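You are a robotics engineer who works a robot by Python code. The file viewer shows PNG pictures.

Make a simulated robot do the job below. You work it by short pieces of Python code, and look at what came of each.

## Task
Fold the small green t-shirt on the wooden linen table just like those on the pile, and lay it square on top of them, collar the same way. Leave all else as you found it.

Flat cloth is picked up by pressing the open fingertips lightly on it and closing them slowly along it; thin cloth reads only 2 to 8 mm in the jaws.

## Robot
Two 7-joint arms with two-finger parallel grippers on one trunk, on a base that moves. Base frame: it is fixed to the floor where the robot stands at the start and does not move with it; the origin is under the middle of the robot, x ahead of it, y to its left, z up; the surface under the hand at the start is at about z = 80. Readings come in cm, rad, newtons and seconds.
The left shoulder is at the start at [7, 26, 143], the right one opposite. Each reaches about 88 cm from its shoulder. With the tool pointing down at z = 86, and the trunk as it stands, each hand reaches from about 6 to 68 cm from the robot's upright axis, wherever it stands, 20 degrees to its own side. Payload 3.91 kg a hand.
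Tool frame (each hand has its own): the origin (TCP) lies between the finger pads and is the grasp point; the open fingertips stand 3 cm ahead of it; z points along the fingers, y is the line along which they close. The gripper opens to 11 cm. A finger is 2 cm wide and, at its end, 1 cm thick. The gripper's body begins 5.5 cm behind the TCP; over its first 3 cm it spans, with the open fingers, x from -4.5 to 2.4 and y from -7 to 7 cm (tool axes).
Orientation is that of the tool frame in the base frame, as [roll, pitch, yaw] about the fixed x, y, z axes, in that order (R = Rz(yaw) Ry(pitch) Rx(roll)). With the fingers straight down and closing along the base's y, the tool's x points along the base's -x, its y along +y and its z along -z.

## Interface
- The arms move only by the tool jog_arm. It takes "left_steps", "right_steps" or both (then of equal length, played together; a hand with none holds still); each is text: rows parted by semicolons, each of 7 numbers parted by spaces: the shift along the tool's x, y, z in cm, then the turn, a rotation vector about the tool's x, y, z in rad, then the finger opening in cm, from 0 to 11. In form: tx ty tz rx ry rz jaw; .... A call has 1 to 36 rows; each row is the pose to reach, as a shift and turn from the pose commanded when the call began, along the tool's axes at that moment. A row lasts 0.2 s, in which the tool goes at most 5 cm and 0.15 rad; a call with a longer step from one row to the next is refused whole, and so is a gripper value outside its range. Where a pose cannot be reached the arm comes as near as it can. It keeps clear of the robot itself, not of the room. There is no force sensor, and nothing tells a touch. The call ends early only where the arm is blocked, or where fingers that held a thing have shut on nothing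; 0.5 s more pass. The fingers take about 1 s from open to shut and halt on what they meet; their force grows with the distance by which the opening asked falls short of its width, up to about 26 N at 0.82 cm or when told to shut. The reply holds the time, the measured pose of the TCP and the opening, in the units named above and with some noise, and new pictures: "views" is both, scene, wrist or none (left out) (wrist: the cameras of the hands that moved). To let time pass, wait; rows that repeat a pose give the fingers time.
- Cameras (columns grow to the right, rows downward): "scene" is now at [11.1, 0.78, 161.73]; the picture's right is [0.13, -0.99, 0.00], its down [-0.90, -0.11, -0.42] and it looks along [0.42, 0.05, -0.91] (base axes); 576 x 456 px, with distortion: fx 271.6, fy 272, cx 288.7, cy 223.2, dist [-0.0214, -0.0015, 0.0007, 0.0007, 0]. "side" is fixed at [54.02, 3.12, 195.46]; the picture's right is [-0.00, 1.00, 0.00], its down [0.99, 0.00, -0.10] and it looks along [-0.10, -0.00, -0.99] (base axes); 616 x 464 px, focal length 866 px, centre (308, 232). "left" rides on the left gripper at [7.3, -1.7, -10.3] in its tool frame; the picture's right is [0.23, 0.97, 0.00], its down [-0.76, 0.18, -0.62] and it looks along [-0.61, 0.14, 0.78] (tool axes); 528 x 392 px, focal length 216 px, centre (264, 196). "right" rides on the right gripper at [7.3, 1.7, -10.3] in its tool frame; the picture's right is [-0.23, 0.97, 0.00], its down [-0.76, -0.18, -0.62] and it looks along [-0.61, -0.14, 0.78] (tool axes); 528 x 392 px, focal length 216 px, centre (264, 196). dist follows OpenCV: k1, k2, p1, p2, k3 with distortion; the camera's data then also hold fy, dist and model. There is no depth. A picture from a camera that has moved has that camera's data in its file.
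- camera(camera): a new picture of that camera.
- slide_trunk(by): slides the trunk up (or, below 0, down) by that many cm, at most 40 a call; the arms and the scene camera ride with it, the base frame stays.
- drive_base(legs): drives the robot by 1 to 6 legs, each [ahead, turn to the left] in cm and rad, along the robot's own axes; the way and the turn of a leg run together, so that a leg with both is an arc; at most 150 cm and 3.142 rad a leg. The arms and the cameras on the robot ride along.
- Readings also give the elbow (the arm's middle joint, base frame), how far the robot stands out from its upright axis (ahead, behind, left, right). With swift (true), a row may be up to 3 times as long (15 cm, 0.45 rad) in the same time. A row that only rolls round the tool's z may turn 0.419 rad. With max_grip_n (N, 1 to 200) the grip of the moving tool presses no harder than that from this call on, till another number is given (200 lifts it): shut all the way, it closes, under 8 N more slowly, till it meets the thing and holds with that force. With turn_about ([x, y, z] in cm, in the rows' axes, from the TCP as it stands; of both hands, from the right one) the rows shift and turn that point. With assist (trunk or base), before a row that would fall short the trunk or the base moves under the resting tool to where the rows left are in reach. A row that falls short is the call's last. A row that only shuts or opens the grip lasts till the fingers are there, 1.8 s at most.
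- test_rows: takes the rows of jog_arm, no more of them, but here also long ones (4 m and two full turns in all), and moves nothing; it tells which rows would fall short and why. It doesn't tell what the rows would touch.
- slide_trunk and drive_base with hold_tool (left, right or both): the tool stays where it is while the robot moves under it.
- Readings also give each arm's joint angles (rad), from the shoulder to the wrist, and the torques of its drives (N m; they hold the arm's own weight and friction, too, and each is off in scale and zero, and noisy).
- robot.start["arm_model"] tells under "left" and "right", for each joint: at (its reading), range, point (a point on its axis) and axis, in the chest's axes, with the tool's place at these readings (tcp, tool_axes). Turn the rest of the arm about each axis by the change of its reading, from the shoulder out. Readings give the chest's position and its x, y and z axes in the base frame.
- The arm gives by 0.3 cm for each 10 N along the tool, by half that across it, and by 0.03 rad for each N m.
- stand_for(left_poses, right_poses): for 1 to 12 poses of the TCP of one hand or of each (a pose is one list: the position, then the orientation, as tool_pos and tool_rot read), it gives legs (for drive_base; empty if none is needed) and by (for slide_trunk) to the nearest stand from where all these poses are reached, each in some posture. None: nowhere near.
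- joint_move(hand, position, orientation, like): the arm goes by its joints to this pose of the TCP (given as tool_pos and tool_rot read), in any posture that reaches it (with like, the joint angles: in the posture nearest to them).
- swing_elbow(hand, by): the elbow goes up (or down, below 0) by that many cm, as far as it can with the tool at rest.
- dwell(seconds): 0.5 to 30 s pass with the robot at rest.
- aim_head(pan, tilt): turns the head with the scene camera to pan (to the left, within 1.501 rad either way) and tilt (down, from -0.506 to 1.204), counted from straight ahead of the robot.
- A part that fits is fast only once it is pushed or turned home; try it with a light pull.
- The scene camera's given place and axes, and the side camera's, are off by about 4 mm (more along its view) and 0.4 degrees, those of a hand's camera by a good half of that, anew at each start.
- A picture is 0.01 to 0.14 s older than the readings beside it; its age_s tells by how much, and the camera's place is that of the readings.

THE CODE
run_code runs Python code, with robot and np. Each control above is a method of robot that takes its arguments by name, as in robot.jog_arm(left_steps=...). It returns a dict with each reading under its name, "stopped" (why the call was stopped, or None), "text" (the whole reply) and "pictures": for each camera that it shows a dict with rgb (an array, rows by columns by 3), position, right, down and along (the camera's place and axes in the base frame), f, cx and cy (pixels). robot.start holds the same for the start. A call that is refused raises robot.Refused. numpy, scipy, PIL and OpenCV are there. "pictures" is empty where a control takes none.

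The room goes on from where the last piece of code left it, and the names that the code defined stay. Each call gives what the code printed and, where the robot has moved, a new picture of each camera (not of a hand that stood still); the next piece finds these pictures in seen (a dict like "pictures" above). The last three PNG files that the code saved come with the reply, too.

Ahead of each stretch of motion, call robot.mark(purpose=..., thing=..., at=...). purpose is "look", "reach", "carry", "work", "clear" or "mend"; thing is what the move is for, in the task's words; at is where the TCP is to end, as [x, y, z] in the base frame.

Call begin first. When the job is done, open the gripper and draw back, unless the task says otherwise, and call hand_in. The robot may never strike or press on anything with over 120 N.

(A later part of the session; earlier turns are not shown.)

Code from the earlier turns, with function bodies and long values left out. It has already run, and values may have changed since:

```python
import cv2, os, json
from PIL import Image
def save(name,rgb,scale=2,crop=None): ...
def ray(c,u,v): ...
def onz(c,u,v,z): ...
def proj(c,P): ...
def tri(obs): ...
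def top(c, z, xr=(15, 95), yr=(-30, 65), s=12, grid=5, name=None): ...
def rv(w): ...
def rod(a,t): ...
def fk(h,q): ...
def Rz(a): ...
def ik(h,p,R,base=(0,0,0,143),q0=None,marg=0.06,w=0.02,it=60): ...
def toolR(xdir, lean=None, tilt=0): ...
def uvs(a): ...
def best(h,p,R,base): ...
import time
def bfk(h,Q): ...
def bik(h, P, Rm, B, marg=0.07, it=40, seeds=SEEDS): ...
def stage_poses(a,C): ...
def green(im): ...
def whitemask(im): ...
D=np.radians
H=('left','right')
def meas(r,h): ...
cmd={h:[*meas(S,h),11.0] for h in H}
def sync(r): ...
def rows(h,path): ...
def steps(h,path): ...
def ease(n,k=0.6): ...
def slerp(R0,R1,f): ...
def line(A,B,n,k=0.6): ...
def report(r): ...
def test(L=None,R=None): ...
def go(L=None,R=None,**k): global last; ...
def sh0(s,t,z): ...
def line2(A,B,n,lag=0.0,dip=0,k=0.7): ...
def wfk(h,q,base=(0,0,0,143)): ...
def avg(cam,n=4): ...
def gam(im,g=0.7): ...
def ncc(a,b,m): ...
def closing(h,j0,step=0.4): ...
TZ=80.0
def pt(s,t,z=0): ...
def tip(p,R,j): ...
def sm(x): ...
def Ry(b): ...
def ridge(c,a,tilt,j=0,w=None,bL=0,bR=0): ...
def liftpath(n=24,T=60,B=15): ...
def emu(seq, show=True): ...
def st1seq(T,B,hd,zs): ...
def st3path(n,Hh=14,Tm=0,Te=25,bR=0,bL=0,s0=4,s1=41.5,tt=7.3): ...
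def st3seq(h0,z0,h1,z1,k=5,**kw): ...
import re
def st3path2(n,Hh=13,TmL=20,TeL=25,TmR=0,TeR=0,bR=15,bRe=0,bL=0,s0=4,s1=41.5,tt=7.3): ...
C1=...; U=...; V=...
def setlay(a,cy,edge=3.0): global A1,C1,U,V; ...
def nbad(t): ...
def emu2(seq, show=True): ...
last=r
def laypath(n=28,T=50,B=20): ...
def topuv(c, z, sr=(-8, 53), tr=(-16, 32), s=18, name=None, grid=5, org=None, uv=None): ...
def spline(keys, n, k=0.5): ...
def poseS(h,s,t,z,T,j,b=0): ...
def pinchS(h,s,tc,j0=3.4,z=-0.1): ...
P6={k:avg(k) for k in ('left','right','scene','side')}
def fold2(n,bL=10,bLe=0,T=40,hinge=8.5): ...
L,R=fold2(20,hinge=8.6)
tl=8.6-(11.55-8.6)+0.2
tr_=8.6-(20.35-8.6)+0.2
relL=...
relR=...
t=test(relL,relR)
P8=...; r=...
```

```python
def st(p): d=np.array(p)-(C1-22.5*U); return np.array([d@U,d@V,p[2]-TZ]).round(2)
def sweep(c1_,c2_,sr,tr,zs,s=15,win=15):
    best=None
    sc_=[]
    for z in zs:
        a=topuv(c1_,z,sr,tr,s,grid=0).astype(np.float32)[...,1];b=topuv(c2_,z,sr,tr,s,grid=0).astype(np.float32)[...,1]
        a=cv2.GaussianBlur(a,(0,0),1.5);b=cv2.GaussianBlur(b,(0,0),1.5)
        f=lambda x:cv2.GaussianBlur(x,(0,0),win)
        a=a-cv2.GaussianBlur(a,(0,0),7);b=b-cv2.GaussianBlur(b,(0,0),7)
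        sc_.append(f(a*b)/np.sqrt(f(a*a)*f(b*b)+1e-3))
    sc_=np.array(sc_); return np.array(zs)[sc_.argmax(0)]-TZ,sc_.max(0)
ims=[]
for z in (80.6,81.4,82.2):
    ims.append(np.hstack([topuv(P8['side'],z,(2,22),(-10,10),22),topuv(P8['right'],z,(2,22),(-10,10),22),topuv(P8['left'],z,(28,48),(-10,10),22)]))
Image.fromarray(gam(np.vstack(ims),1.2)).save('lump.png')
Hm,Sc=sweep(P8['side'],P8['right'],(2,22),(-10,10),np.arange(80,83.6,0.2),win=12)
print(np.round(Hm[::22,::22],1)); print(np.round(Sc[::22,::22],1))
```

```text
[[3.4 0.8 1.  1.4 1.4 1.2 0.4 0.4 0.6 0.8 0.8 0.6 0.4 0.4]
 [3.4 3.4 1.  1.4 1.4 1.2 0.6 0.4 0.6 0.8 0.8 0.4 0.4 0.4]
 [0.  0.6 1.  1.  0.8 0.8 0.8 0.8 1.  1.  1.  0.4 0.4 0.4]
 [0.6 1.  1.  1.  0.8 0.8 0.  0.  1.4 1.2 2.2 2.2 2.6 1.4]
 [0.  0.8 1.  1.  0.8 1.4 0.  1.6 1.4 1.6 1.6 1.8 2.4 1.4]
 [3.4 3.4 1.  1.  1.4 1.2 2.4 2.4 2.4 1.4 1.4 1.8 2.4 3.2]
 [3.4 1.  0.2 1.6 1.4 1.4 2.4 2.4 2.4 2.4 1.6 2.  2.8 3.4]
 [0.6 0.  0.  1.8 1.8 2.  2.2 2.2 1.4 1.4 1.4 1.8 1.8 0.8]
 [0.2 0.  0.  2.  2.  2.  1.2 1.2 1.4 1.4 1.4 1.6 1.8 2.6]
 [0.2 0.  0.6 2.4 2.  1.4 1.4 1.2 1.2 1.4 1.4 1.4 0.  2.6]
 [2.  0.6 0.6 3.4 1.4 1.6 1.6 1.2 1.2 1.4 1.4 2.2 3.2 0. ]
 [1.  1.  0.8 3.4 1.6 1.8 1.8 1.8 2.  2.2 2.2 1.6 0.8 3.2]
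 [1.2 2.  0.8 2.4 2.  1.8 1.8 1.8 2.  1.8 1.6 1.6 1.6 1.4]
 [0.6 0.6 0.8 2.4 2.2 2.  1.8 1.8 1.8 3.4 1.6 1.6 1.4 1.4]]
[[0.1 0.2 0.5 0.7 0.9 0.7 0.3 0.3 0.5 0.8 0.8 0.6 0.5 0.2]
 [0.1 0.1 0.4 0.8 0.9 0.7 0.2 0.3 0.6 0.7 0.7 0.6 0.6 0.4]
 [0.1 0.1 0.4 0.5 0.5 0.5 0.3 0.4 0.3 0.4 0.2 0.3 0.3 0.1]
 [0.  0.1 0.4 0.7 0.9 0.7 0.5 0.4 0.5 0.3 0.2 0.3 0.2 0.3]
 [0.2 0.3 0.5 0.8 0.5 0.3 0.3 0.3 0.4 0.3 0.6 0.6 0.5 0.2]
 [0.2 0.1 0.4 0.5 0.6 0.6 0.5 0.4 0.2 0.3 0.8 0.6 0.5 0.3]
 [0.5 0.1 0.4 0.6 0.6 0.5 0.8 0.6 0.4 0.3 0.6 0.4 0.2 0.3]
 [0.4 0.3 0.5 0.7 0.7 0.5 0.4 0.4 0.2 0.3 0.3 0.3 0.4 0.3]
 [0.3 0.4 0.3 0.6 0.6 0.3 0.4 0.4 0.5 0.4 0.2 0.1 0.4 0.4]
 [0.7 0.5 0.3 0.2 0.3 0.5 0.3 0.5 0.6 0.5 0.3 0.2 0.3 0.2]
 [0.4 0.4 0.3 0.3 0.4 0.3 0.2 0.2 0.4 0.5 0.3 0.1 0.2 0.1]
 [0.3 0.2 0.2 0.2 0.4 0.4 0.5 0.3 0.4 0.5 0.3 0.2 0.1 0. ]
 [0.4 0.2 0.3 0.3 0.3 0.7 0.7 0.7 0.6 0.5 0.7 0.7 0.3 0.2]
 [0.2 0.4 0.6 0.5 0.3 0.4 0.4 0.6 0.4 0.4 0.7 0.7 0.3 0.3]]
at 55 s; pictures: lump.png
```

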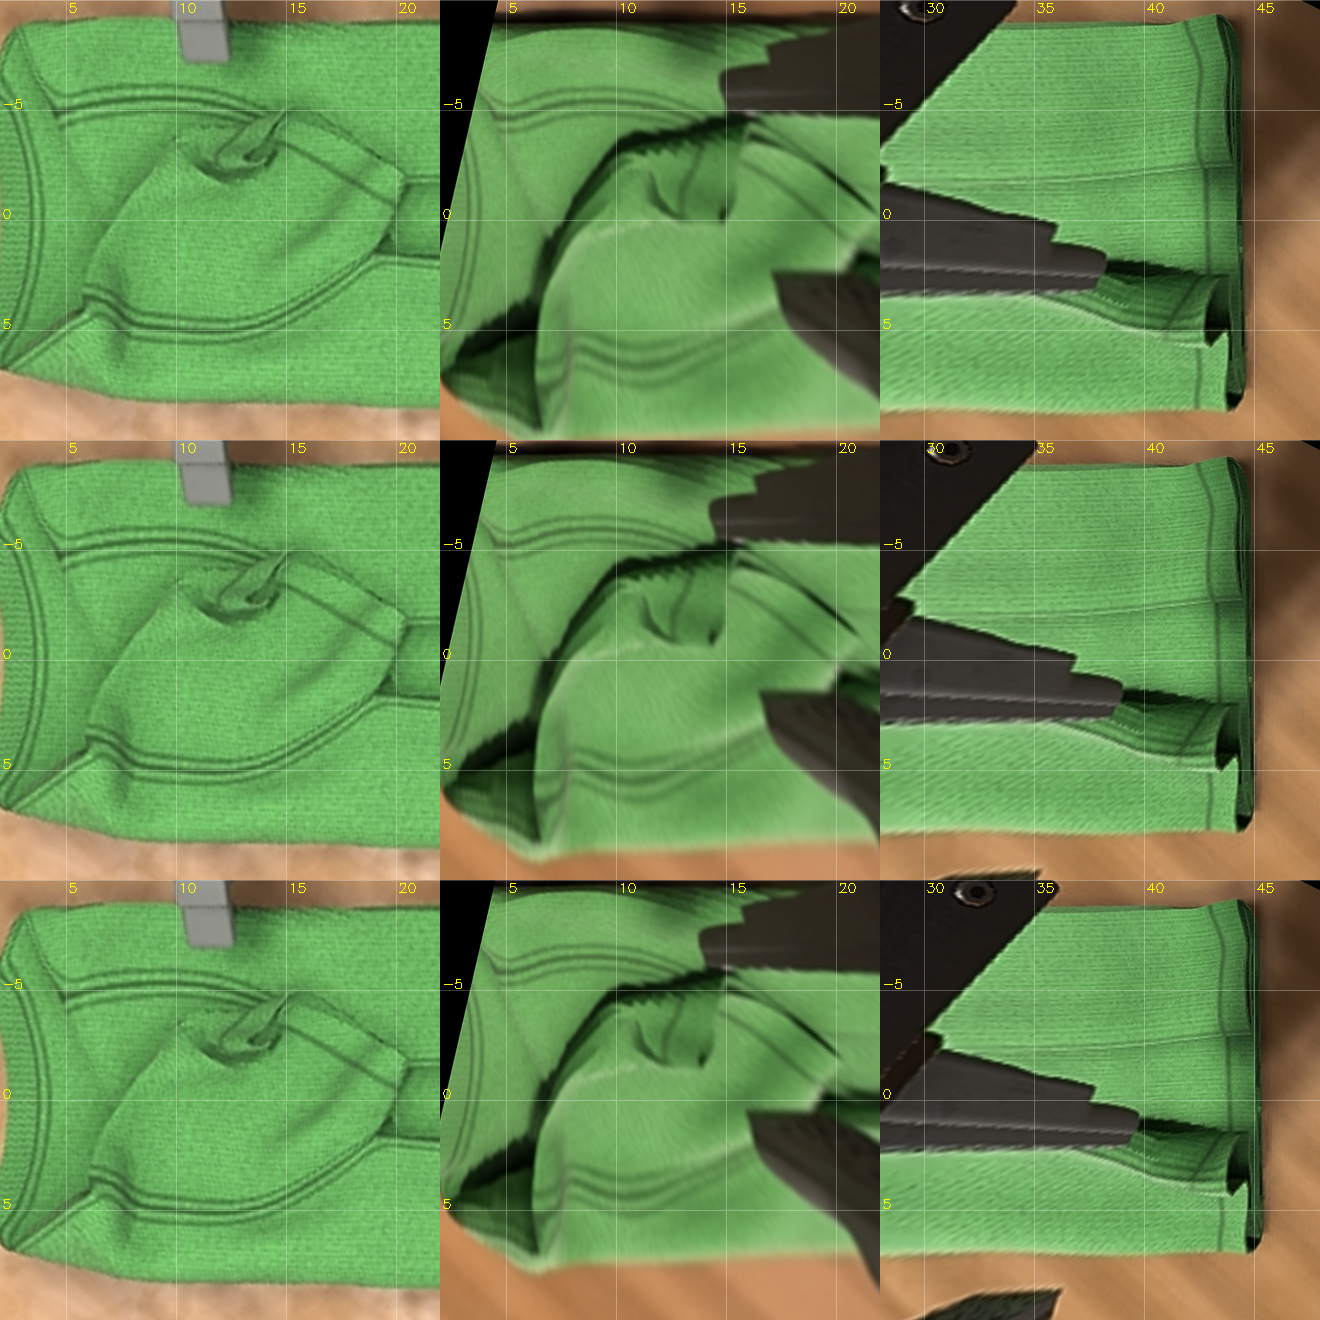

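```python
kL=[[0,42.2,tl-5.2,7,35,3.0,12],[1.0,42.8,5.0,4.8,33,0.8,8],[1.6,43,7.6,2.2,33,0,3],[2.0,43,6.9,1.15,33,0,0],[3.0,43,3.8,1.1,33,0,0],[4.0,43,0.9,1.1,33,0,2],[4.5,43,0.0,2.6,33,0,6],[5,42.6,-0.3,6.5,33,1.5,12]]
kR=[[0,12.2,tr_-5.2,7.5,35,3.0,0],[1.0,12.6,-0.8,5.2,33,0.8,0],[1.6,12.7,2.4,2.8,33,0,0],[2.0,12.7,1.5,1.6,33,0,0],[3.0,12.7,-2.6,1.5,33,0,0],[4.0,12.7,-6.3,1.45,33,0,0],[4.5,12.7,-7.4,3,33,0,0],[5,12.2,-7.8,7,33,1.5,0]]
L=[poseS('left',*x) for x in spline(kL,24,0.2)];R=[poseS('right',*x) for x in spline(kR,24,0.2)]
t=test(L,R)
if 'every row' in t['text']:
    robot.mark(purpose='mend',thing='small green t-shirt',at=L[-1][0].round(1).tolist())
    r=go(L,R,views='none')
    P9={k:avg(k) for k in ('left','right','scene','side')}
    Image.fromarray(np.vstack([topuv(P9['side'],80.8,sr=(-5,50),tr=(-14,18),s=20),topuv(P9['scene'],80.8,sr=(-5,50),tr=(-14,18),s=20)])).save('uv.png')
    Image.fromarray(np.hstack([cv2.resize(gam(P9[h]['rgb'][0:260,100:420],1),None,fx=2.3,fy=2.3,interpolation=cv2.INTER_CUBIC) for h in H])).save('pinch.png')
```

```text
[array([1.64, 0.04]), array([1.71, 0.01])]
every row is in reach
stopped: None t 59.9 chest [0.05, -0.05, 133.99] base [0.02, -0.12, 0.447]
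left [34.84  9.4  88.95] off [ 0.02  0.04 -0.01] rot off 0.003 gap 1.5 q [ 0.41  0.   -1.22  1.82 -0.99 -1.75  0.79] tau [ 7.33 -9.84  3.86  7.23  0.53 -0.42  0.45] elb [11.0, 30.9, 99.7]
right [ 47.94 -19.65  89.49] off [-0.05  0.07 -0.03] rot off 0.002 gap 1.5 q [ 0.08  1.31 -0.99  2.22 -0.13 -0.75 -0.23] tau [ 6.62 14.11  5.76  3.63  1.22  0.14 -0.19] elb [35.3, -51.9, 122.1]
at 60 s; pictures: scene, right, left, side, uv.png, pinch.png
```

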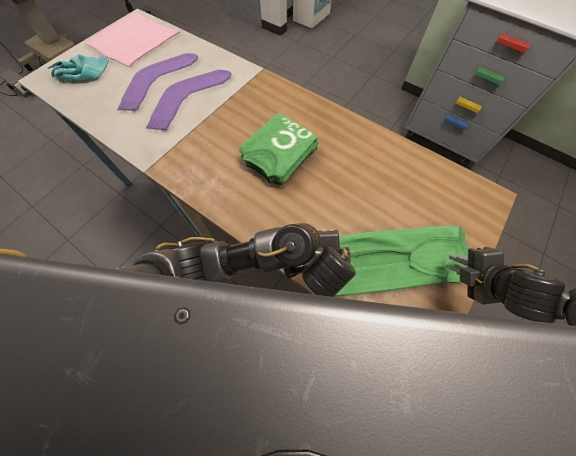

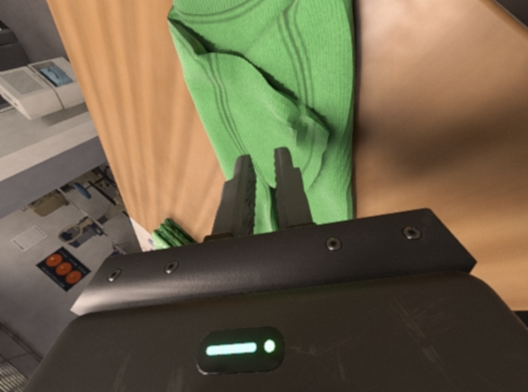

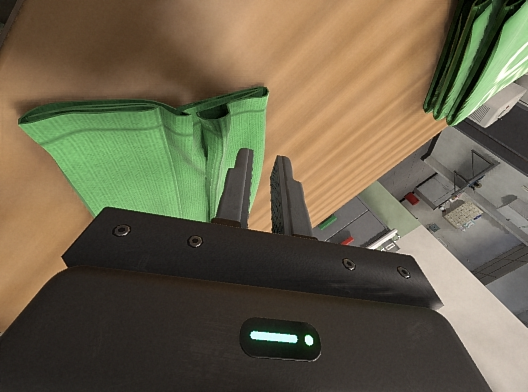

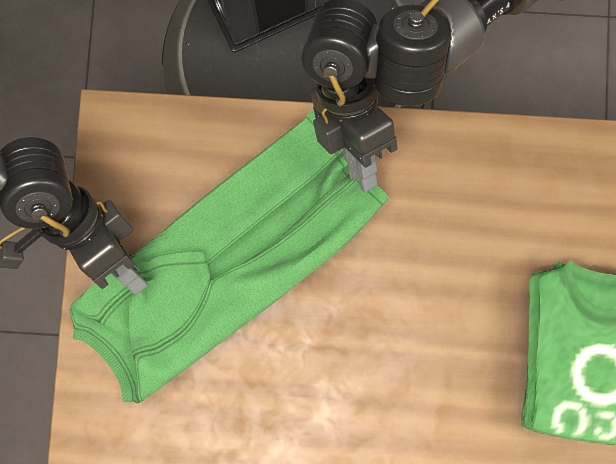

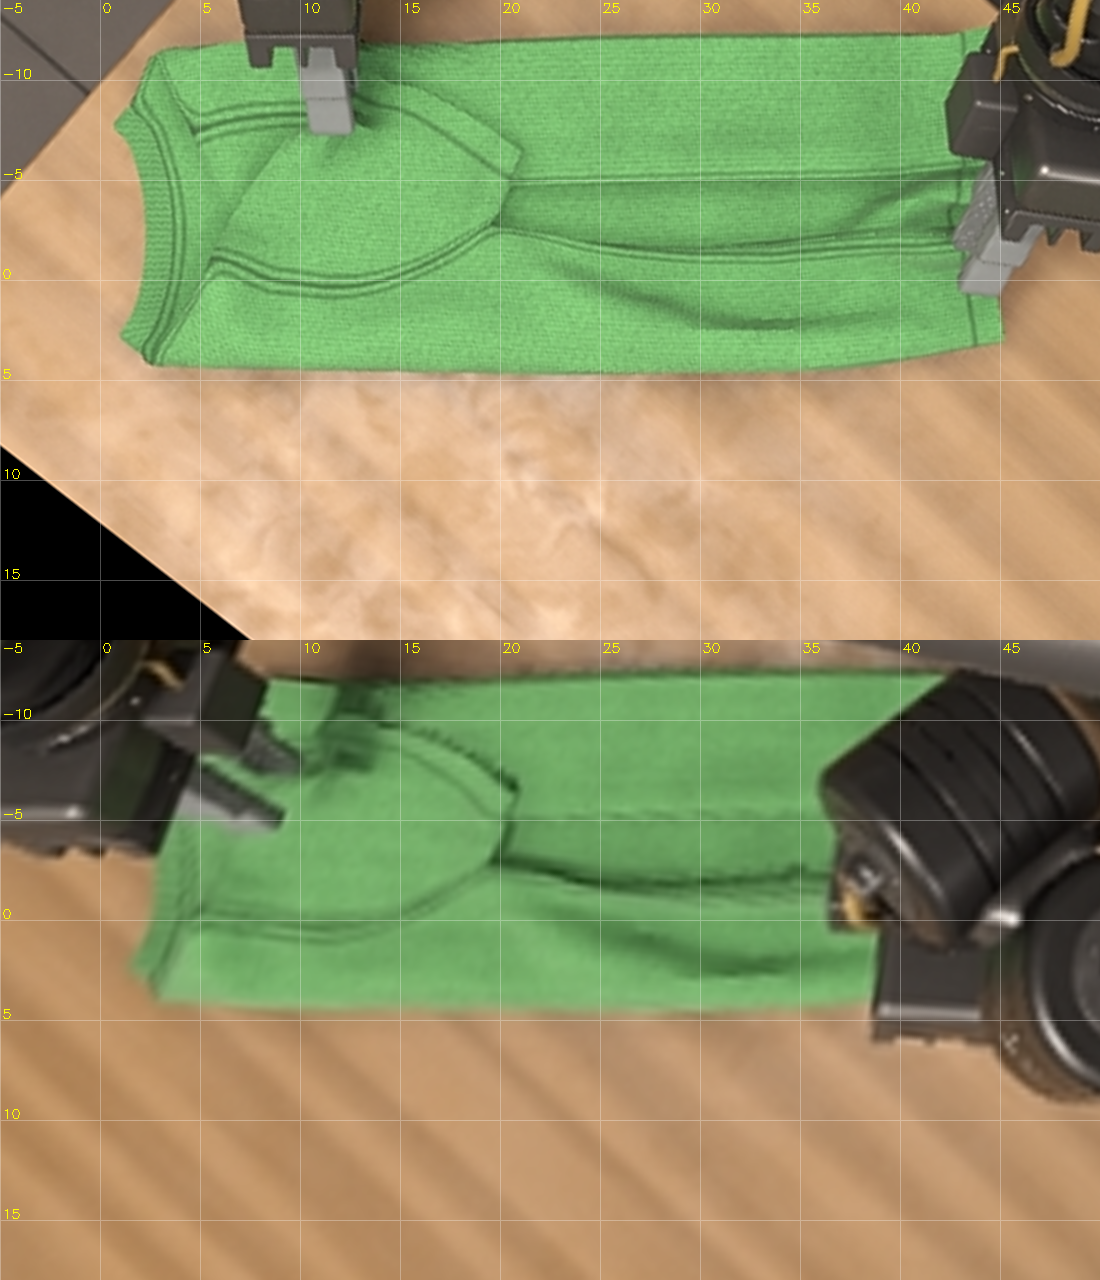

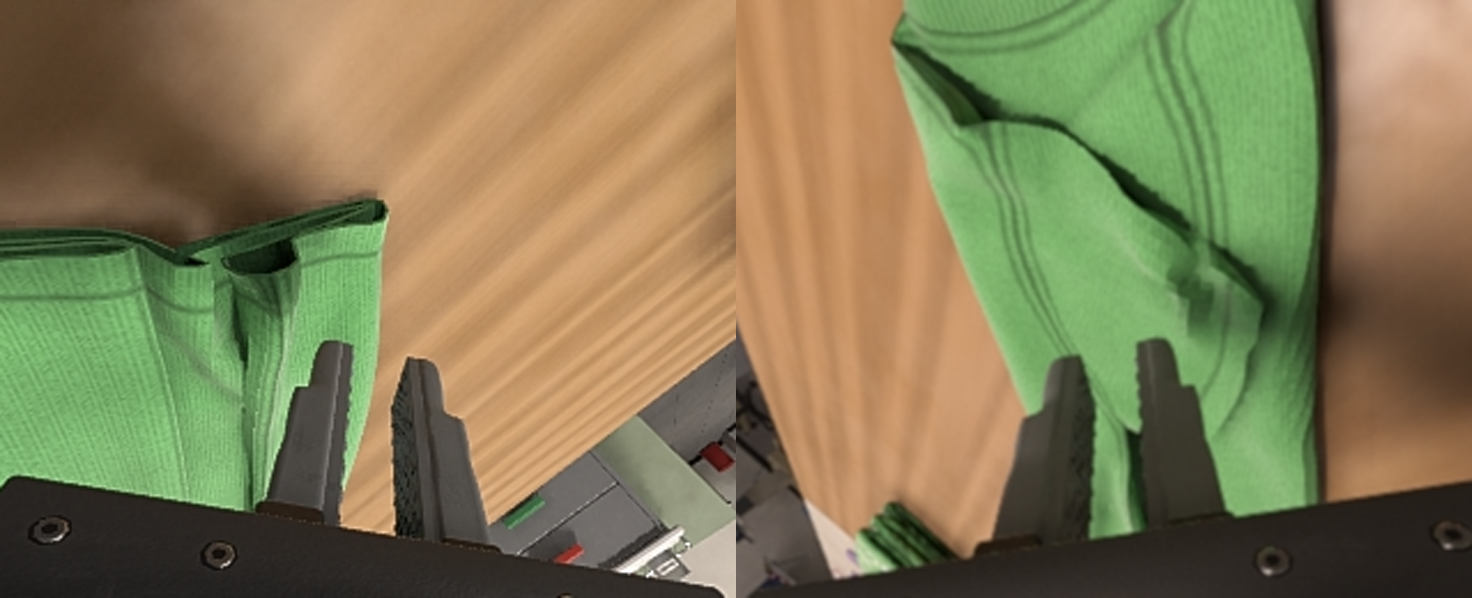

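```python
def spreadS(h,s,t0,j0,j1,z,n=7):
    # the finger on the -t side stays at t0, the other moves outward
    return [poseS(h,s,t0+j/2,z,0,j) for j in np.linspace(j0,j1,n+1)[1:]]
kL=[[0,42.6,-0.3,6.5,33,1.5,12],[0.5,42.8,-2.8,5.2,12,6.5,10],[0.8,42.8,-3.95,2.8,1,8.5,2],[1,42.8,-3.95,0.4,0,8.5,0]]
kR=[[0,12.2,-7.8,7,33,1.5,0],[0.5,7.8,-4.5,6.3,12,6.5,0],[0.8,6,-3,3.6,1,8,0],[1,6,-3,0.45,0,8,0]]
L=[poseS('left',*x) for x in spline(kL,12,0.4)];R=[poseS('right',*x) for x in spline(kR,12,0.4)]
sL=spreadS('left',42.8,-8.2,8.5,11,0.4);sR=spreadS('right',6,-7,8,10.6,0.45)
t=test(L+sL,R+sR)
if 'every row' in t['text']:
    robot.mark(purpose='mend',thing='small green t-shirt',at=L[-1][0].round(1).tolist())
    r=go(L,R,views='wrist')
    Image.fromarray(np.hstack([cv2.resize(r['pictures'][h]['rgb'][40:260,100:420],None,fx=2.3,fy=2.3,interpolation=cv2.INTER_CUBIC) for h in H])).save('pinch.png')
```

```text
[array([0.88, 0.09]), array([1.4 , 0.08])]
left hand would fall short: row 10, 11, 12, 13, 14, 15, 16, 17, 18, 19 (row 10: the arm would meet the robot's body; short by 1.1 cm and 0.035 rad; another posture of the arm reaches the last pose; with assist the robot looks for a place from which the rows are in reach)
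at 60 s; pictures: scene, side
```

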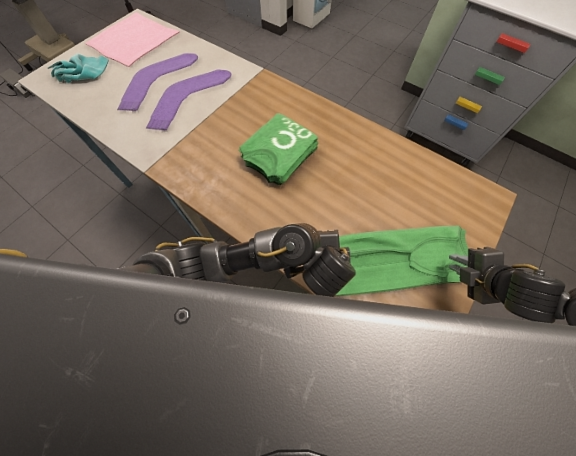

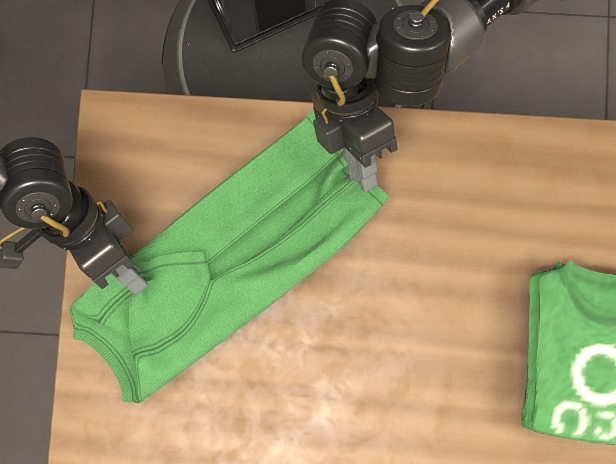

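```python
def spreadS(h,s,t0,j0,j1,z,n=7,b=0):
    return [poseS(h,s,t0+j/2,z,0,j,b) for j in np.linspace(j0,j1,n+1)[1:]]
ok=False
for b in (8,12,16,20):
    zl=0.35+0.9*np.sin(D(b))
    kL=[[0,42.6,-0.3,6.5,33,1.5,12],[0.5,42.6,-2.8,5.2,12,6.5,max(b,12)+5],[0.8,42.5,-3.95,2.8,1,8.5,b+3],[1,42.5,-3.95,zl,0,8.5,b]]
    L=[poseS('left',*x) for x in spline(kL,12,0.4)]
    sL=spreadS('left',42.5,-8.2,8.5,11,zl,b=b)
    print(b);t=test(L+sL,R+sR)
    if 'every row' in t['text']: ok=True;break
if ok:
    robot.mark(purpose='mend',thing='small green t-shirt',at=L[-1][0].round(1).tolist())
    r=go(L,R,views='wrist')
    Image.fromarray(np.hstack([cv2.resize(r['pictures'][h]['rgb'][40:260,100:420],None,fx=2.3,fy=2.3,interpolation=cv2.INTER_CUBIC) for h in H])).save('pinch.png')
```

```text
8
[array([0.86, 0.08]), array([1.4 , 0.08])]
left hand would fall short: row 11, 12, 13, 14, 15, 16, 17, 18, 19 (row 11: the arm would meet the robot's body; short by 0.8 cm and 0.017 rad; another posture of the arm reaches the last pose; with assist the robot looks for a place from which the rows are in reach)
12
[array([0.86, 0.08]), array([1.4 , 0.08])]
left hand would fall short: row 9, 10, 11, 12, 13, 14, 15, 16, 17, 18, 19 (row 9: the arm would meet the robot's body; short by 0.8 cm and 0.035 rad; another posture of the arm reaches the last pose; with assist the robot looks for a place from which the rows are in reach)
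16
[array([0.85, 0.08]), array([1.4 , 0.08])]
left hand would fall short: row 9, 10, 11, 12, 13, 14, 15, 16, 17, 18, 19 (row 9: the arm would meet the robot's body; short by 0.9 cm and 0.052 rad; another posture of the arm reaches the last pose; with assist the robot looks for a place from which the rows are in reach)
20
[array([0.85, 0.08]), array([1.4 , 0.08])]
left hand would fall short: row 7, 8, 9, 10, 11, 12, 13, 14, 15, 16, 17, 18, 19 (row 7: the arm would meet the robot's body; short by 0.5 cm and 0.052 rad; another posture of the arm reaches the last pose; with assist the robot looks for a place from which the rows are in reach)
at 60 s; pictures: scene, side
```

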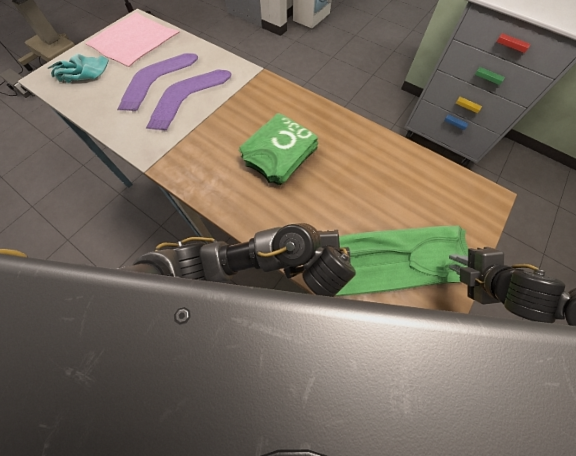

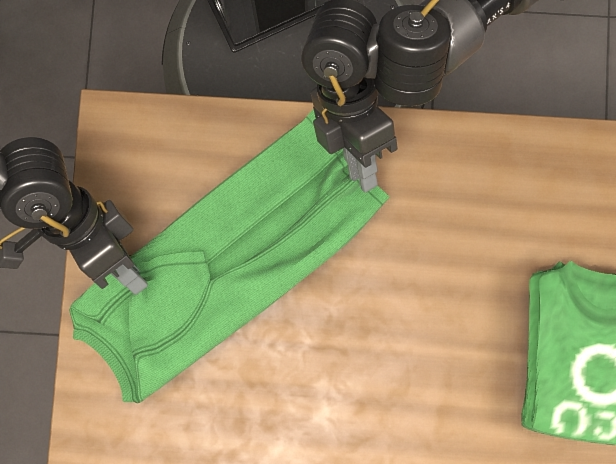

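```python
for b,bm,Tm in ((0,0,12),(0,4,20),(-5,-3,12),(-10,-5,12),(0,-5,20),(4,4,5)):
    zl=0.35+0.9*abs(np.sin(D(b)))
    kL=[[0,42.6,-0.3,6.5,33,1.5,12],[0.5,42.6,-2.8,4.6,Tm,6.5,bm],[0.8,42.7,-3.95,2.6,1,8.5,b],[1,42.7,-3.95,zl,0,8.5,b]]
    L=[poseS('left',*x) for x in spline(kL,12,0.4)]
    sL=spreadS('left',42.7,-8.2,8.5,11,zl,b=b)
    print(b,bm,Tm,robot.test_rows(left_steps=rows('left',L+sL))['text'][:170])
```

```text
0 0 12 left hand would fall short: row 4, 5, 6, 7, 8, 9, 10, 11, 12, 13, 14, 15, 16, 17, 18, 19 (row 4: the arm would meet the robot's body; short by 0.3 cm and 0.052 rad; anoth
0 4 20 left hand would fall short: row 7, 8, 9, 10, 11, 12, 13, 14, 15, 16, 17, 18, 19 (row 7: the arm would meet the robot's body; short by 0.4 cm and 0.087 rad; another postur
-5 -3 12 left hand would fall short: row 4, 5, 6, 7, 8, 9, 10, 11, 12, 13, 14, 15, 16, 17, 18, 19 (row 4: the arm would meet the robot's body; short by 0.4 cm and 0.087 rad; the l
-10 -5 12 left hand would fall short: row 4, 5, 6, 7, 8, 9, 10, 11, 12, 13, 14, 15, 16, 17, 18, 19 (row 4: the arm would meet the robot's body; short by 0.4 cm and 0.087 rad; the l
0 -5 20 left hand would fall short: row 4, 5, 6, 7, 8, 9, 10, 11, 12, 13, 14, 15, 16, 17, 18, 19 (row 4: the arm would meet the robot's body; short by 0.4 cm and 0.052 rad; anoth
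4 4 5 left hand would fall short: row 4, 5, 6, 7, 8, 9, 10, 11, 12, 13, 14, 15, 16, 17, 18, 19 (row 4: the arm would meet the robot's body; short by 0.3 cm and 0.087 rad; anoth
at 60 s; pictures: scene, side
```

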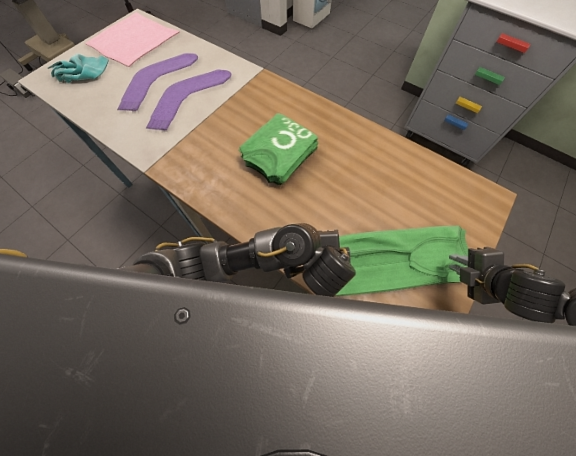

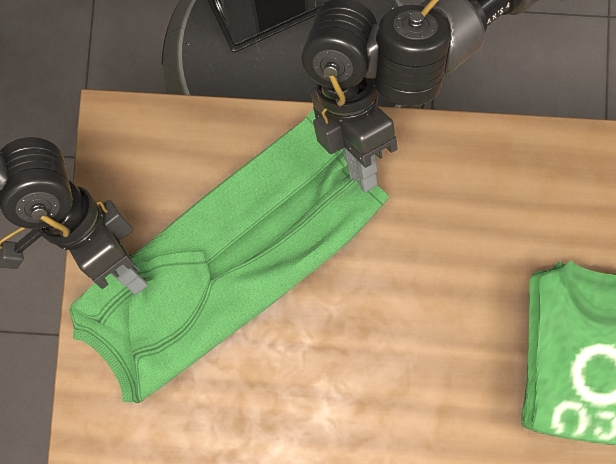

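```python
def short(t): return 'ok' if nbad(t)==0 else re.sub(r' hand would fall short|\(1 is at the shoulder\)|(?<=\d), \d+(, \d+)*','',t).replace('\n',' | ')[:190]
h0=np.degrees(last['robot x, y, heading'][2])
for hd in (10,0,-10,-18,-25):
  for b,bm in ((0,10),(10,15)):
    zl=0.35+0.9*abs(np.sin(D(b)))
    kL=[[0,42.6,-0.3,6.5,33,1.5,12],[0.5,42.6,-2.8,4.6,12,6.5,bm],[0.8,42.7,-3.95,2.6,1,8.5,b],[1,42.7,-3.95,zl,0,8.5,b]]
    L=[poseS('left',*x) for x in spline(kL,12,0.4)];sL=spreadS('left',42.7,-8.2,8.5,11,zl,b=b)
    seq=[(tuple(cmd['left']),tuple(cmd['right']),h0+(hd-h0)*k/8,134) for k in range(1,9)]+[(l,r,hd,134) for l,r in zip(L+sL,R+sR)]
    print(hd,b,short(emu(seq,False)))
```

```text
10 0 left: row 15 (row 15: the arm would meet the robot's body; short by 0.5 cm and 0.087 rad[post])
10 10 ok
0 0 left: row 15 (row 15: the arm would meet the robot's body; short by 0.6 cm and 0.087 rad[post])
0 10 ok
-10 0 left: row 15 (row 15: the arm would meet the robot's body; short by 0.4 cm and 0.07 rad[post])
-10 10 ok
-18 0 left: row 16 (row 16: the arm would meet the robot's body; short by 0.6 cm and 0.105 rad[post])
-18 10 ok
-25 0 left: row 8 (row 8: joint 6 at its end ; short by 4.0 cm and 0.105 rad[post]) | right: row 17 (row 17: the arm would meet the robot's body; short by 0.9 cm and 0.035 rad; the last pose is in
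-25 10 left: row 8 (row 8: joint 6 at its end ; short by 4.0 cm and 0.105 rad[post]) | right: row 17 (row 17: the arm would meet the robot's body; short by 0.9 cm and 0.035 rad; the last pose is in
at 60 s; pictures: scene, side
```

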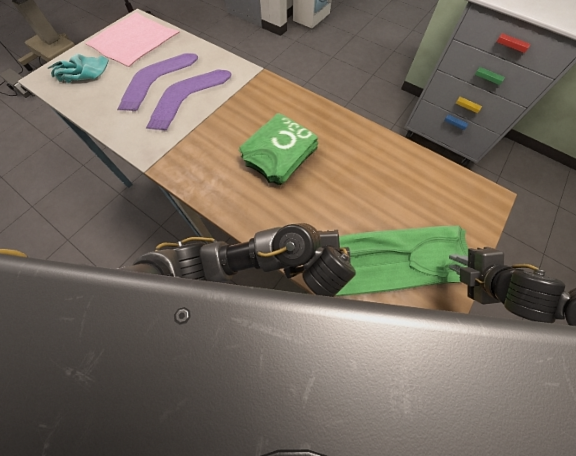

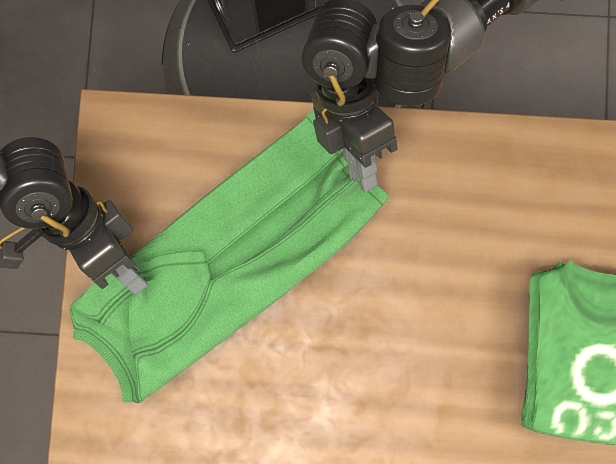

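```python
def pose3(h,s,t,z,T,j,b=0,yaw=0):
    # closing along the strip; yaw=90 gives the side-fold orientation
    x=Rz(D(yaw))@(V if h=='left' else -V)
    return tip(pt(s,t,z),toolR(x,U,D(T))@Ry(-D(b)),j)
def fold3(n,tL,tR,s0=5.9,s1=41.2,Hh=15,TmL=20,TeL=25,TmR=0,TeR=10,bR=20,bRe=30,bL=0,bLe=0,b0R=0,T0=-5,ze=2.0,k=0.4):
    L=[];R=[]
    for f in ease(n,k):
        s=s0+(s1-s0)*f; w=(np.sqrt(1+0.09)-np.sqrt((2*f-1)**2+0.09))/(np.sqrt(1.09)-0.3); z=0.4+(Hh-1)*w+(ze-0.4)*f; b=np.sin(np.pi*f)
        L.append(pose3('left',s,tL,z,T0*(1-f)+TeL*f+TmL*b,0,bL*b+bLe*f));R.append(pose3('right',s,tR,z,T0*(1-f)+TeR*f+TmR*b,0,b0R*(1-f)+bR*b+bRe*f))
    return L,R
def seqA(hd,zs,hd2,kw):
    c=(tuple(cmd['left']),tuple(cmd['right']))
    seq=[(*c,h0+(hd-h0)*k/5,134) for k in range(1,6)]
    seq+=[(poseS('left',42.6,-2.8,4.6,12,6.5,15),poseS('right',7.8,-4.5,6.3,12,6.5),hd,134),(poseS('left',42.6,-3.5,0.5,0,10,10),poseS('right',6,-2.5,0.5,0,10),hd,134)]
    for f,sL_,z,yw,T,b in ((0.1,40,5,85,10,12),(0.3,32,7,65,15,10),(0.5,23,7,45,15,5),(0.75,13,6,20,8,0),(1,4.2,3,0,0,0),(1,4.2,0.3,0,-5,0)):
        seq.append((pose3('left',sL_,-3+7*f,z,T,4,b,yw),pose3('right',6-1.8*f,-2.5-6.8*f,z,min(T,0),4,kw.get('b0R',0)*f,90*(1-f)),hd+(hd2-hd)*f,134+(zs-134)*f))
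    L,R=fold3(14,3.9,-9.3,**kw)
    return seq+[(l,r,hd2,zs) for l,r in zip(L,R)]
rng=np.random.default_rng(1);res=[];t0=time.time()
while time.time()-t0<90:
    hd2=int(rng.choice([-18,-20,-23,-26]));hd=max(hd2,-20);zs=int(rng.choice([128,130,132,134]))
    kw=dict(Hh=int(rng.choice([13,15])),TmL=int(rng.choice([15,25])),TeL=int(rng.choice([20,35])),TmR=int(rng.choice([0,10,20])),TeR=int(rng.choice([0,15,30])),bR=int(rng.choice([10,20])),bRe=int(rng.choice([20,30,40])),b0R=int(rng.choice([0,8])),bL=int(rng.choice([0,8])))
    t=emu(seqA(hd,zs,hd2,kw),False); res.append((nbad(t),hd2,zs,kw,short(t)))
res.sort(key=lambda x:x[0]);print(len(res))
for x in res[:25]: print(x)
```

```text
163
(1, -26, 134, {'Hh': 13, 'TmL': 25, 'TeL': 35, 'TmR': 0, 'TeR': 0, 'bR': 20, 'bRe': 40, 'b0R': 0, 'bL': 0}, 'left: row 5 (row 5: joint 6 at its end ; short by 0.9 cm and 0.035 rad[post])')
(1, -18, 132, {'Hh': 13, 'TmL': 25, 'TeL': 20, 'TmR': 10, 'TeR': 0, 'bR': 10, 'bRe': 30, 'b0R': 8, 'bL': 0}, 'left: row 13 (row 13: the arm is stretched; short by 2.3 cm and 0.07 rad[post])')
(1, -26, 134, {'Hh': 15, 'TmL': 15, 'TeL': 35, 'TmR': 10, 'TeR': 0, 'bR': 10, 'bRe': 30, 'b0R': 8, 'bL': 0}, 'left: row 5 (row 5: joint 6 at its end ; short by 0.9 cm and 0.035 rad[post])')
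(1, -26, 134, {'Hh': 13, 'TmL': 25, 'TeL': 35, 'TmR': 10, 'TeR': 15, 'bR': 10, 'bRe': 30, 'b0R': 8, 'bL': 8}, 'left: row 5 (row 5: joint 6 at its end ; short by 0.9 cm and 0.035 rad[post])')
(1, -23, 132, {'Hh': 13, 'TmL': 15, 'TeL': 35, 'TmR': 20, 'TeR': 0, 'bR': 20, 'bRe': 20, 'b0R': 8, 'bL': 0}, 'left: row 5 (row 5: joint 6 at its end ; short by 0.9 cm and 0.035 rad[post])')
(1, -23, 132, {'Hh': 15, 'TmL': 15, 'TeL': 35, 'TmR': 20, 'TeR': 0, 'bR': 10, 'bRe': 20, 'b0R': 8, 'bL': 0}, 'left: row 5 (row 5: joint 6 at its end ; short by 0.9 cm and 0.035 rad[post])')
(1, -23, 132, {'Hh': 13, 'TmL': 15, 'TeL': 20, 'TmR': 10, 'TeR': 0, 'bR': 10, 'bRe': 30, 'b0R': 0, 'bL': 0}, 'left: row 5 (row 5: joint 6 at its end ; short by 0.9 cm and 0.035 rad[post])')
(1, -26, 134, {'Hh': 13, 'TmL': 25, 'TeL': 20, 'TmR': 20, 'TeR': 15, 'bR': 20, 'bRe': 40, 'b0R': 0, 'bL': 8}, 'left: row 5 (row 5: joint 6 at its end ; short by 0.9 cm and 0.035 rad[post])')
(1, -26, 134, {'Hh': 15, 'TmL': 15, 'TeL': 35, 'TmR': 10, 'TeR': 30, 'bR': 20, 'bRe': 30, 'b0R': 8, 'bL': 0}, 'left: row 5 (row 5: joint 6 at its end ; short by 0.9 cm and 0.035 rad[post])')
(1, -23, 130, {'Hh': 13, 'TmL': 25, 'TeL': 20, 'TmR': 20, 'TeR': 0, 'bR': 20, 'bRe': 40, 'b0R': 0, 'bL': 8}, 'left: row 5 (row 5: joint 6 at its end ; short by 0.9 cm and 0.035 rad[post])')
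(1, -23, 130, {'Hh': 15, 'TmL': 25, 'TeL': 20, 'TmR': 20, 'TeR': 0, 'bR': 20, 'bRe': 40, 'b0R': 0, 'bL': 0}, 'left: row 5 (row 5: joint 6 at its end ; short by 0.9 cm and 0.035 rad[post])')
(1, -26, 130, {'Hh': 13, 'TmL': 25, 'TeL': 20, 'TmR': 0, 'TeR': 30, 'bR': 20, 'bRe': 40, 'b0R': 8, 'bL': 0}, 'left: row 5 (row 5: joint 6 at its end ; short by 0.9 cm and 0.035 rad[post])')
(1, -23, 132, {'Hh': 13, 'TmL': 15, 'TeL': 35, 'TmR': 10, 'TeR': 0, 'bR': 10, 'bRe': 30, 'b0R': 8, 'bL': 8}, 'left: row 5 (row 5: joint 6 at its end ; short by 0.9 cm and 0.035 rad[post])')
(1, -23, 130, {'Hh': 13, 'TmL': 25, 'TeL': 20, 'TmR': 10, 'TeR': 0, 'bR': 10, 'bRe': 20, 'b0R': 0, 'bL': 0}, 'left: row 5 (row 5: joint 6 at its end ; short by 0.9 cm and 0.035 rad[post])')
(1, -23, 132, {'Hh': 15, 'TmL': 25, 'TeL': 20, 'TmR': 0, 'TeR': 0, 'bR': 10, 'bRe': 30, 'b0R': 8, 'bL': 8}, 'left: row 5 (row 5: joint 6 at its end ; short by 0.9 cm and 0.035 rad[post])')
(1, -26, 134, {'Hh': 13, 'TmL': 25, 'TeL': 20, 'TmR': 20, 'TeR': 15, 'bR': 20, 'bRe': 30, 'b0R': 8, 'bL': 0}, 'left: row 5 (row 5: joint 6 at its end ; short by 0.9 cm and 0.035 rad[post])')
(1, -23, 132, {'Hh': 13, 'TmL': 15, 'TeL': 20, 'TmR': 0, 'TeR': 15, 'bR': 20, 'bRe': 30, 'b0R': 8, 'bL': 0}, 'left: row 5 (row 5: joint 6 at its end ; short by 0.9 cm and 0.035 rad[post])')
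(1, -26, 134, {'Hh': 13, 'TmL': 25, 'TeL': 20, 'TmR': 10, 'TeR': 0, 'bR': 10, 'bRe': 20, 'b0R': 0, 'bL': 0}, 'left: row 5 (row 5: joint 6 at its end ; short by 0.9 cm and 0.035 rad[post])')
(1, -23, 132, {'Hh': 13, 'TmL': 25, 'TeL': 20, 'TmR': 10, 'TeR': 0, 'bR': 10, 'bRe': 30, 'b0R': 8, 'bL': 8}, 'left: row 5 (row 5: joint 6 at its end ; short by 0.9 cm and 0.035 rad[post])')
(1, -26, 134, {'Hh': 15, 'TmL': 25, 'TeL': 35, 'TmR': 10, 'TeR': 0, 'bR': 20, 'bRe': 30, 'b0R': 8, 'bL': 8}, 'left: row 5 (row 5: joint 6 at its end ; short by 0.9 cm and 0.035 rad[post])')
(1, -23, 132, {'Hh': 15, 'TmL': 15, 'TeL': 35, 'TmR': 0, 'TeR': 30, 'bR': 20, 'bRe': 40, 'b0R': 8, 'bL': 8}, 'left: row 5 (row 5: joint 6 at its end ; short by 0.9 cm and 0.035 rad[post])')
(2, -20, 134, {'Hh': 15, 'TmL': 25, 'TeL': 20, 'TmR': 20, 'TeR': 0, 'bR': 20, 'bRe': 20, 'b0R': 0, 'bL': 8}, 'left: row 5 (row 5: joint 6 at its end ; short by 0.9 cm and 0.035 rad[post])')
(2, -20, 134, {'Hh': 15, 'TmL': 25, 'TeL': 35, 'TmR': 10, 'TeR': 0, 'bR': 10, 'bRe': 30, 'b0R': 0, 'bL': 0}, 'left: row 5 (row 5: joint 6 at its end ; short by 0.9 cm and 0.035 rad[post])')
(2, -18, 134, {'Hh': 15, 'TmL': 25, 'TeL': 20, 'TmR': 20, 'TeR': 30, 'bR': 20, 'bRe': 40, 'b0R': 8, 'bL': 0}, 'left: row 12 (row 12: the arm is stretched; short by 0.4 cm and 0.017 rad[post])')
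(2, -20, 132, {'Hh': 13, 'TmL': 15, 'TeL': 35, 'TmR': 10, 'TeR': 0, 'bR': 20, 'bRe': 20, 'b0R': 0, 'bL': 8}, 'left: row 5 (row 5: joint 6 at its end ; short by 0.9 cm and 0.035 rad[post])')
at 60 s; pictures: scene, side
```

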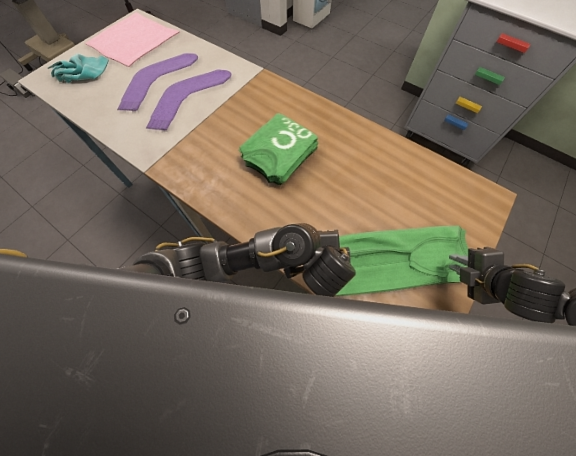

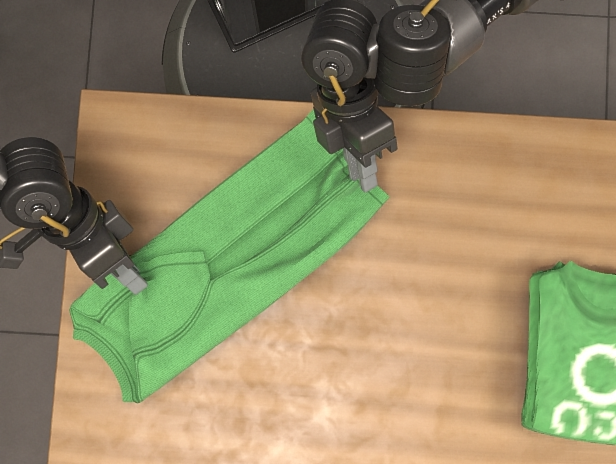

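```python
def seqA(hd,zs,hd2,kw):
    c=(tuple(cmd['left']),tuple(cmd['right']))
    seq=[(*c,h0+(hd-h0)*k/5,134) for k in range(1,6)]
    seq+=[(poseS('left',42.6,-2.8,4.6,12,6.5,15),poseS('right',7.8,-4.5,6.3,12,6.5),hd,134),(poseS('left',42.6,-3.5,0.5,0,10,10),poseS('right',6,-2.5,0.5,0,10),hd,134)]
    for f,sL_,z,yw,T,b in ((0.1,40,5,85,10,12),(0.3,32,7,65,15,10),(0.5,23,7,45,15,5),(0.75,13,6,20,8,0),(1,4.2,3,0,0,0),(1,4.2,0.3,0,-3,0)):
        seq.append((pose3('left',sL_,-3+7*f,z,T,4,b,yw),pose3('right',6-1.8*f,-2.5-6.8*f,z,min(T,0),4,kw.get('b0R',0)*f,90*(1-f)),hd+(hd2-hd)*f,134+(zs-134)*f))
    L,R=fold3(14,3.9,-9.3,T0=-3,**kw)
    return seq+[(l,r,hd2,zs) for l,r in zip(L,R)]
res=[];t0=time.time()
while time.time()-t0<50:
    zs=int(rng.choice([128,129,130,131]))
    kw=dict(Hh=int(rng.choice([13,15])),TmL=int(rng.choice([15,25,30])),TeL=int(rng.choice([20,35])),TmR=int(rng.choice([0,10,20])),TeR=int(rng.choice([0,15,30])),bR=int(rng.choice([10,20])),bRe=int(rng.choice([10,20,30])),b0R=int(rng.choice([0,8])),bL=int(rng.choice([0,8])))
    t=emu(seqA(-18,zs,-18,kw),False); res.append((nbad(t),zs,kw,short(t)))
res.sort(key=lambda x:x[0]);print(len(res))
for x in res[:14]: print(x)
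```

```text
71
(1, 130, {'Hh': 15, 'TmL': 25, 'TeL': 20, 'TmR': 20, 'TeR': 0, 'bR': 10, 'bRe': 10, 'b0R': 0, 'bL': 0}, 'left: row 13 (row 13: the arm is stretched; short by 1.0 cm and 0.017 rad[post])')
(1, 131, {'Hh': 13, 'TmL': 15, 'TeL': 20, 'TmR': 0, 'TeR': 30, 'bR': 20, 'bRe': 30, 'b0R': 0, 'bL': 8}, 'left: row 13 (row 13: the arm is stretched; short by 1.5 cm and 0.035 rad[post])')
(1, 130, {'Hh': 13, 'TmL': 25, 'TeL': 20, 'TmR': 20, 'TeR': 0, 'bR': 20, 'bRe': 30, 'b0R': 0, 'bL': 0}, 'left: row 13 (row 13: the arm is stretched; short by 1.0 cm and 0.017 rad[post])')
(2, 130, {'Hh': 15, 'TmL': 30, 'TeL': 20, 'TmR': 10, 'TeR': 30, 'bR': 20, 'bRe': 30, 'b0R': 0, 'bL': 8}, 'left: row 13 (row 13: the arm is stretched; short by 1.0 cm and 0.017 rad[post])')
(2, 131, {'Hh': 15, 'TmL': 25, 'TeL': 20, 'TmR': 10, 'TeR': 0, 'bR': 20, 'bRe': 10, 'b0R': 8, 'bL': 0}, "left: row 13 (row 13: the arm is stretched; short by 1.5 cm and 0.035 rad[post]) | right: row 11 (row 11: the arm would meet the robot's body; short by 0.3 cm and 0.07 rad; the last pose is ")
(2, 131, {'Hh': 15, 'TmL': 25, 'TeL': 20, 'TmR': 20, 'TeR': 30, 'bR': 20, 'bRe': 20, 'b0R': 0, 'bL': 8}, 'left: row 13 (row 13: the arm is stretched; short by 1.5 cm and 0.035 rad[post])')
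(4, 130, {'Hh': 15, 'TmL': 25, 'TeL': 20, 'TmR': 0, 'TeR': 15, 'bR': 20, 'bRe': 10, 'b0R': 0, 'bL': 8}, 'left: row 13 (row 13: the arm is stretched; short by 1.0 cm and 0.017 rad[post]) | right: row 25 (row 25: joint 2 at its end ; short by 1.6 cm and 0.035 rad; the last pose is in reach with t')
(6, 131, {'Hh': 13, 'TmL': 25, 'TeL': 20, 'TmR': 0, 'TeR': 30, 'bR': 20, 'bRe': 10, 'b0R': 0, 'bL': 0}, 'left: row 13 (row 13: the arm is stretched; short by 1.5 cm and 0.035 rad[post]) | right: row 23 (row 23: joint 2 at its end ; short by 2.4 cm and 0.035 rad; no clear posture reaches the las')
(6, 131, {'Hh': 15, 'TmL': 15, 'TeL': 20, 'TmR': 10, 'TeR': 0, 'bR': 10, 'bRe': 10, 'b0R': 0, 'bL': 8}, 'left: row 13 (row 13: the arm is stretched; short by 1.5 cm and 0.035 rad[post])')
(7, 130, {'Hh': 15, 'TmL': 15, 'TeL': 35, 'TmR': 20, 'TeR': 0, 'bR': 10, 'bRe': 10, 'b0R': 0, 'bL': 8}, 'left: row 13 (row 13: the arm is stretched; short by 1.0 cm and 0.017 rad[post])')
(7, 131, {'Hh': 15, 'TmL': 25, 'TeL': 35, 'TmR': 20, 'TeR': 30, 'bR': 20, 'bRe': 30, 'b0R': 0, 'bL': 0}, 'left: row 13 (row 13: the arm is stretched; short by 1.5 cm and 0.035 rad[post])')
(7, 131, {'Hh': 13, 'TmL': 25, 'TeL': 20, 'TmR': 10, 'TeR': 30, 'bR': 10, 'bRe': 10, 'b0R': 0, 'bL': 0}, 'left: row 13 (row 13: the arm is stretched; short by 1.5 cm and 0.035 rad[post]) | right: row 22 (row 22: joint 2 at its end ; short by 3.7 cm and 0.035 rad; no clear posture reaches the las')
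(7, 131, {'Hh': 13, 'TmL': 15, 'TeL': 35, 'TmR': 10, 'TeR': 0, 'bR': 10, 'bRe': 20, 'b0R': 0, 'bL': 8}, 'left: row 13 (row 13: the arm is stretched; short by 1.5 cm and 0.035 rad[post])')
(7, 130, {'Hh': 13, 'TmL': 15, 'TeL': 35, 'TmR': 0, 'TeR': 15, 'bR': 20, 'bRe': 20, 'b0R': 0, 'bL': 0}, 'left: row 13 (row 13: the arm is stretched; short by 1.0 cm and 0.017 rad[post]) | right: row 26 (row 26: joint 2 at its end ; short by 2.8 cm and 0.052 rad; the last pose is in reach with t')
at 60 s; pictures: scene, side
```

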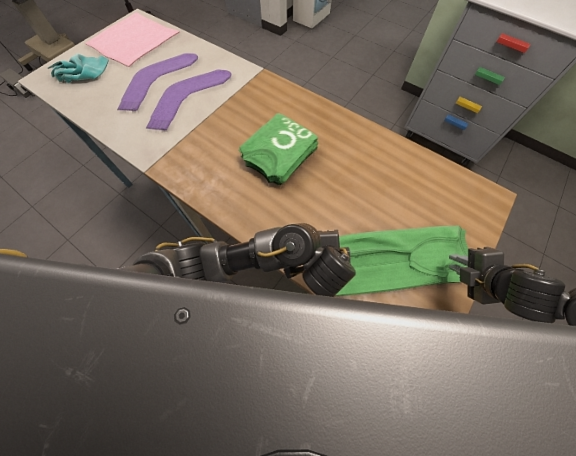

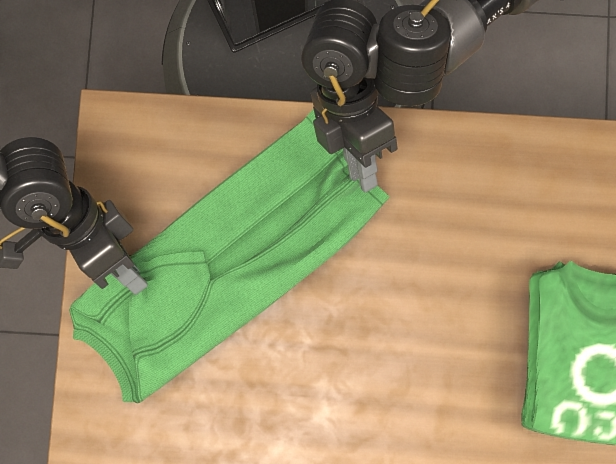

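```python
def seqB(hd,b=10,bR=0,Th=15,bh=15):
    hov=(poseS('left',42.6,-2.8,4.8,Th,6.5,bh),poseS('right',7.8,-4.5,6.0,12,6.5))
    seq=[(*hov,h0,134)]+[(*hov,h0+(hd-h0)*k/7,134) for k in range(1,8)]
    zl=0.35+0.9*abs(np.sin(D(b)))
    seq+=[(poseS('left',42.6,-3.95,2.6,1,8.5,b+2),poseS('right',6,-3,3.6,1,8,bR),hd,134),(poseS('left',42.6,-3.95,zl,0,8.5,b),poseS('right',6,-3,0.45,0,8,bR),hd,134),(poseS('left',42.6,-2.7,zl,0,11,b),poseS('right',6,-1.7,0.45,0,10.6,bR),hd,134)]
    return seq
for hd in (-21,-23,-25):
    for b,bR,Th,bh in ((10,0,15,15),(15,0,18,20),(15,-8,18,20),(15,8,18,20)):
        print(hd,b,bR,short(emu(seqB(hd,b,bR,Th,bh),False)))
```

```text
-21 10 0 right: row 11 (row 11: the arm would meet the robot's body; short by 0.5 cm and 0.0 rad; the last pose is in reach with the trunk moved by -15.0 cm)
-21 15 0 right: row 11 (row 11: the arm would meet the robot's body; short by 0.5 cm and 0.0 rad; the last pose is in reach with the trunk moved by -15.0 cm)
-21 15 -8 ok
-21 15 8 right: row 10 (row 10: the arm is stretched; short by 0.9 cm and 0.0 rad; the last pose is in reach with the trunk moved by -5.0 cm)
-23 10 0 right: row 10 (row 10: the arm would meet the robot's body; short by 1.2 cm and 0.0 rad; the last pose is in reach with the trunk moved by -5.0 cm)
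-23 15 0 right: row 10 (row 10: the arm would meet the robot's body; short by 1.2 cm and 0.0 rad; the last pose is in reach with the trunk moved by -5.0 cm)
-23 15 -8 right: row 11 (row 11: the arm would meet the robot's body; short by 1.0 cm and 0.0 rad; the last pose is in reach with the trunk moved by -15.0 cm)
-23 15 8 right: row 10 (row 10: the arm would meet the robot's body; short by 3.1 cm and 0.017 rad; the last pose is in reach with the trunk moved by -10.0 cm)
-25 10 0 right: row 9 (row 9: the arm can't take that pose from this posture; short by 1.8 cm and 0.105 rad; the last pose is in reach with the trunk moved by -20.0 cm)
-25 15 0 right: row 9 (row 9: the arm can't take that pose from this posture; short by 1.8 cm and 0.105 rad; the last pose is in reach with the trunk moved by -20.0 cm)
-25 15 -8 right: row 9 (row 9: the arm would meet the robot's body; short by 0.6 cm and 0.035 rad; the last pose is in reach with the trunk moved by -15.0 cm)
-25 15 8 right: row 9 (row 9: the arm would meet the robot's body; short by 0.8 cm and 0.052 rad; the last pose is in reach with the trunk moved by -15.0 cm)
at 60 s; pictures: scene, side
```

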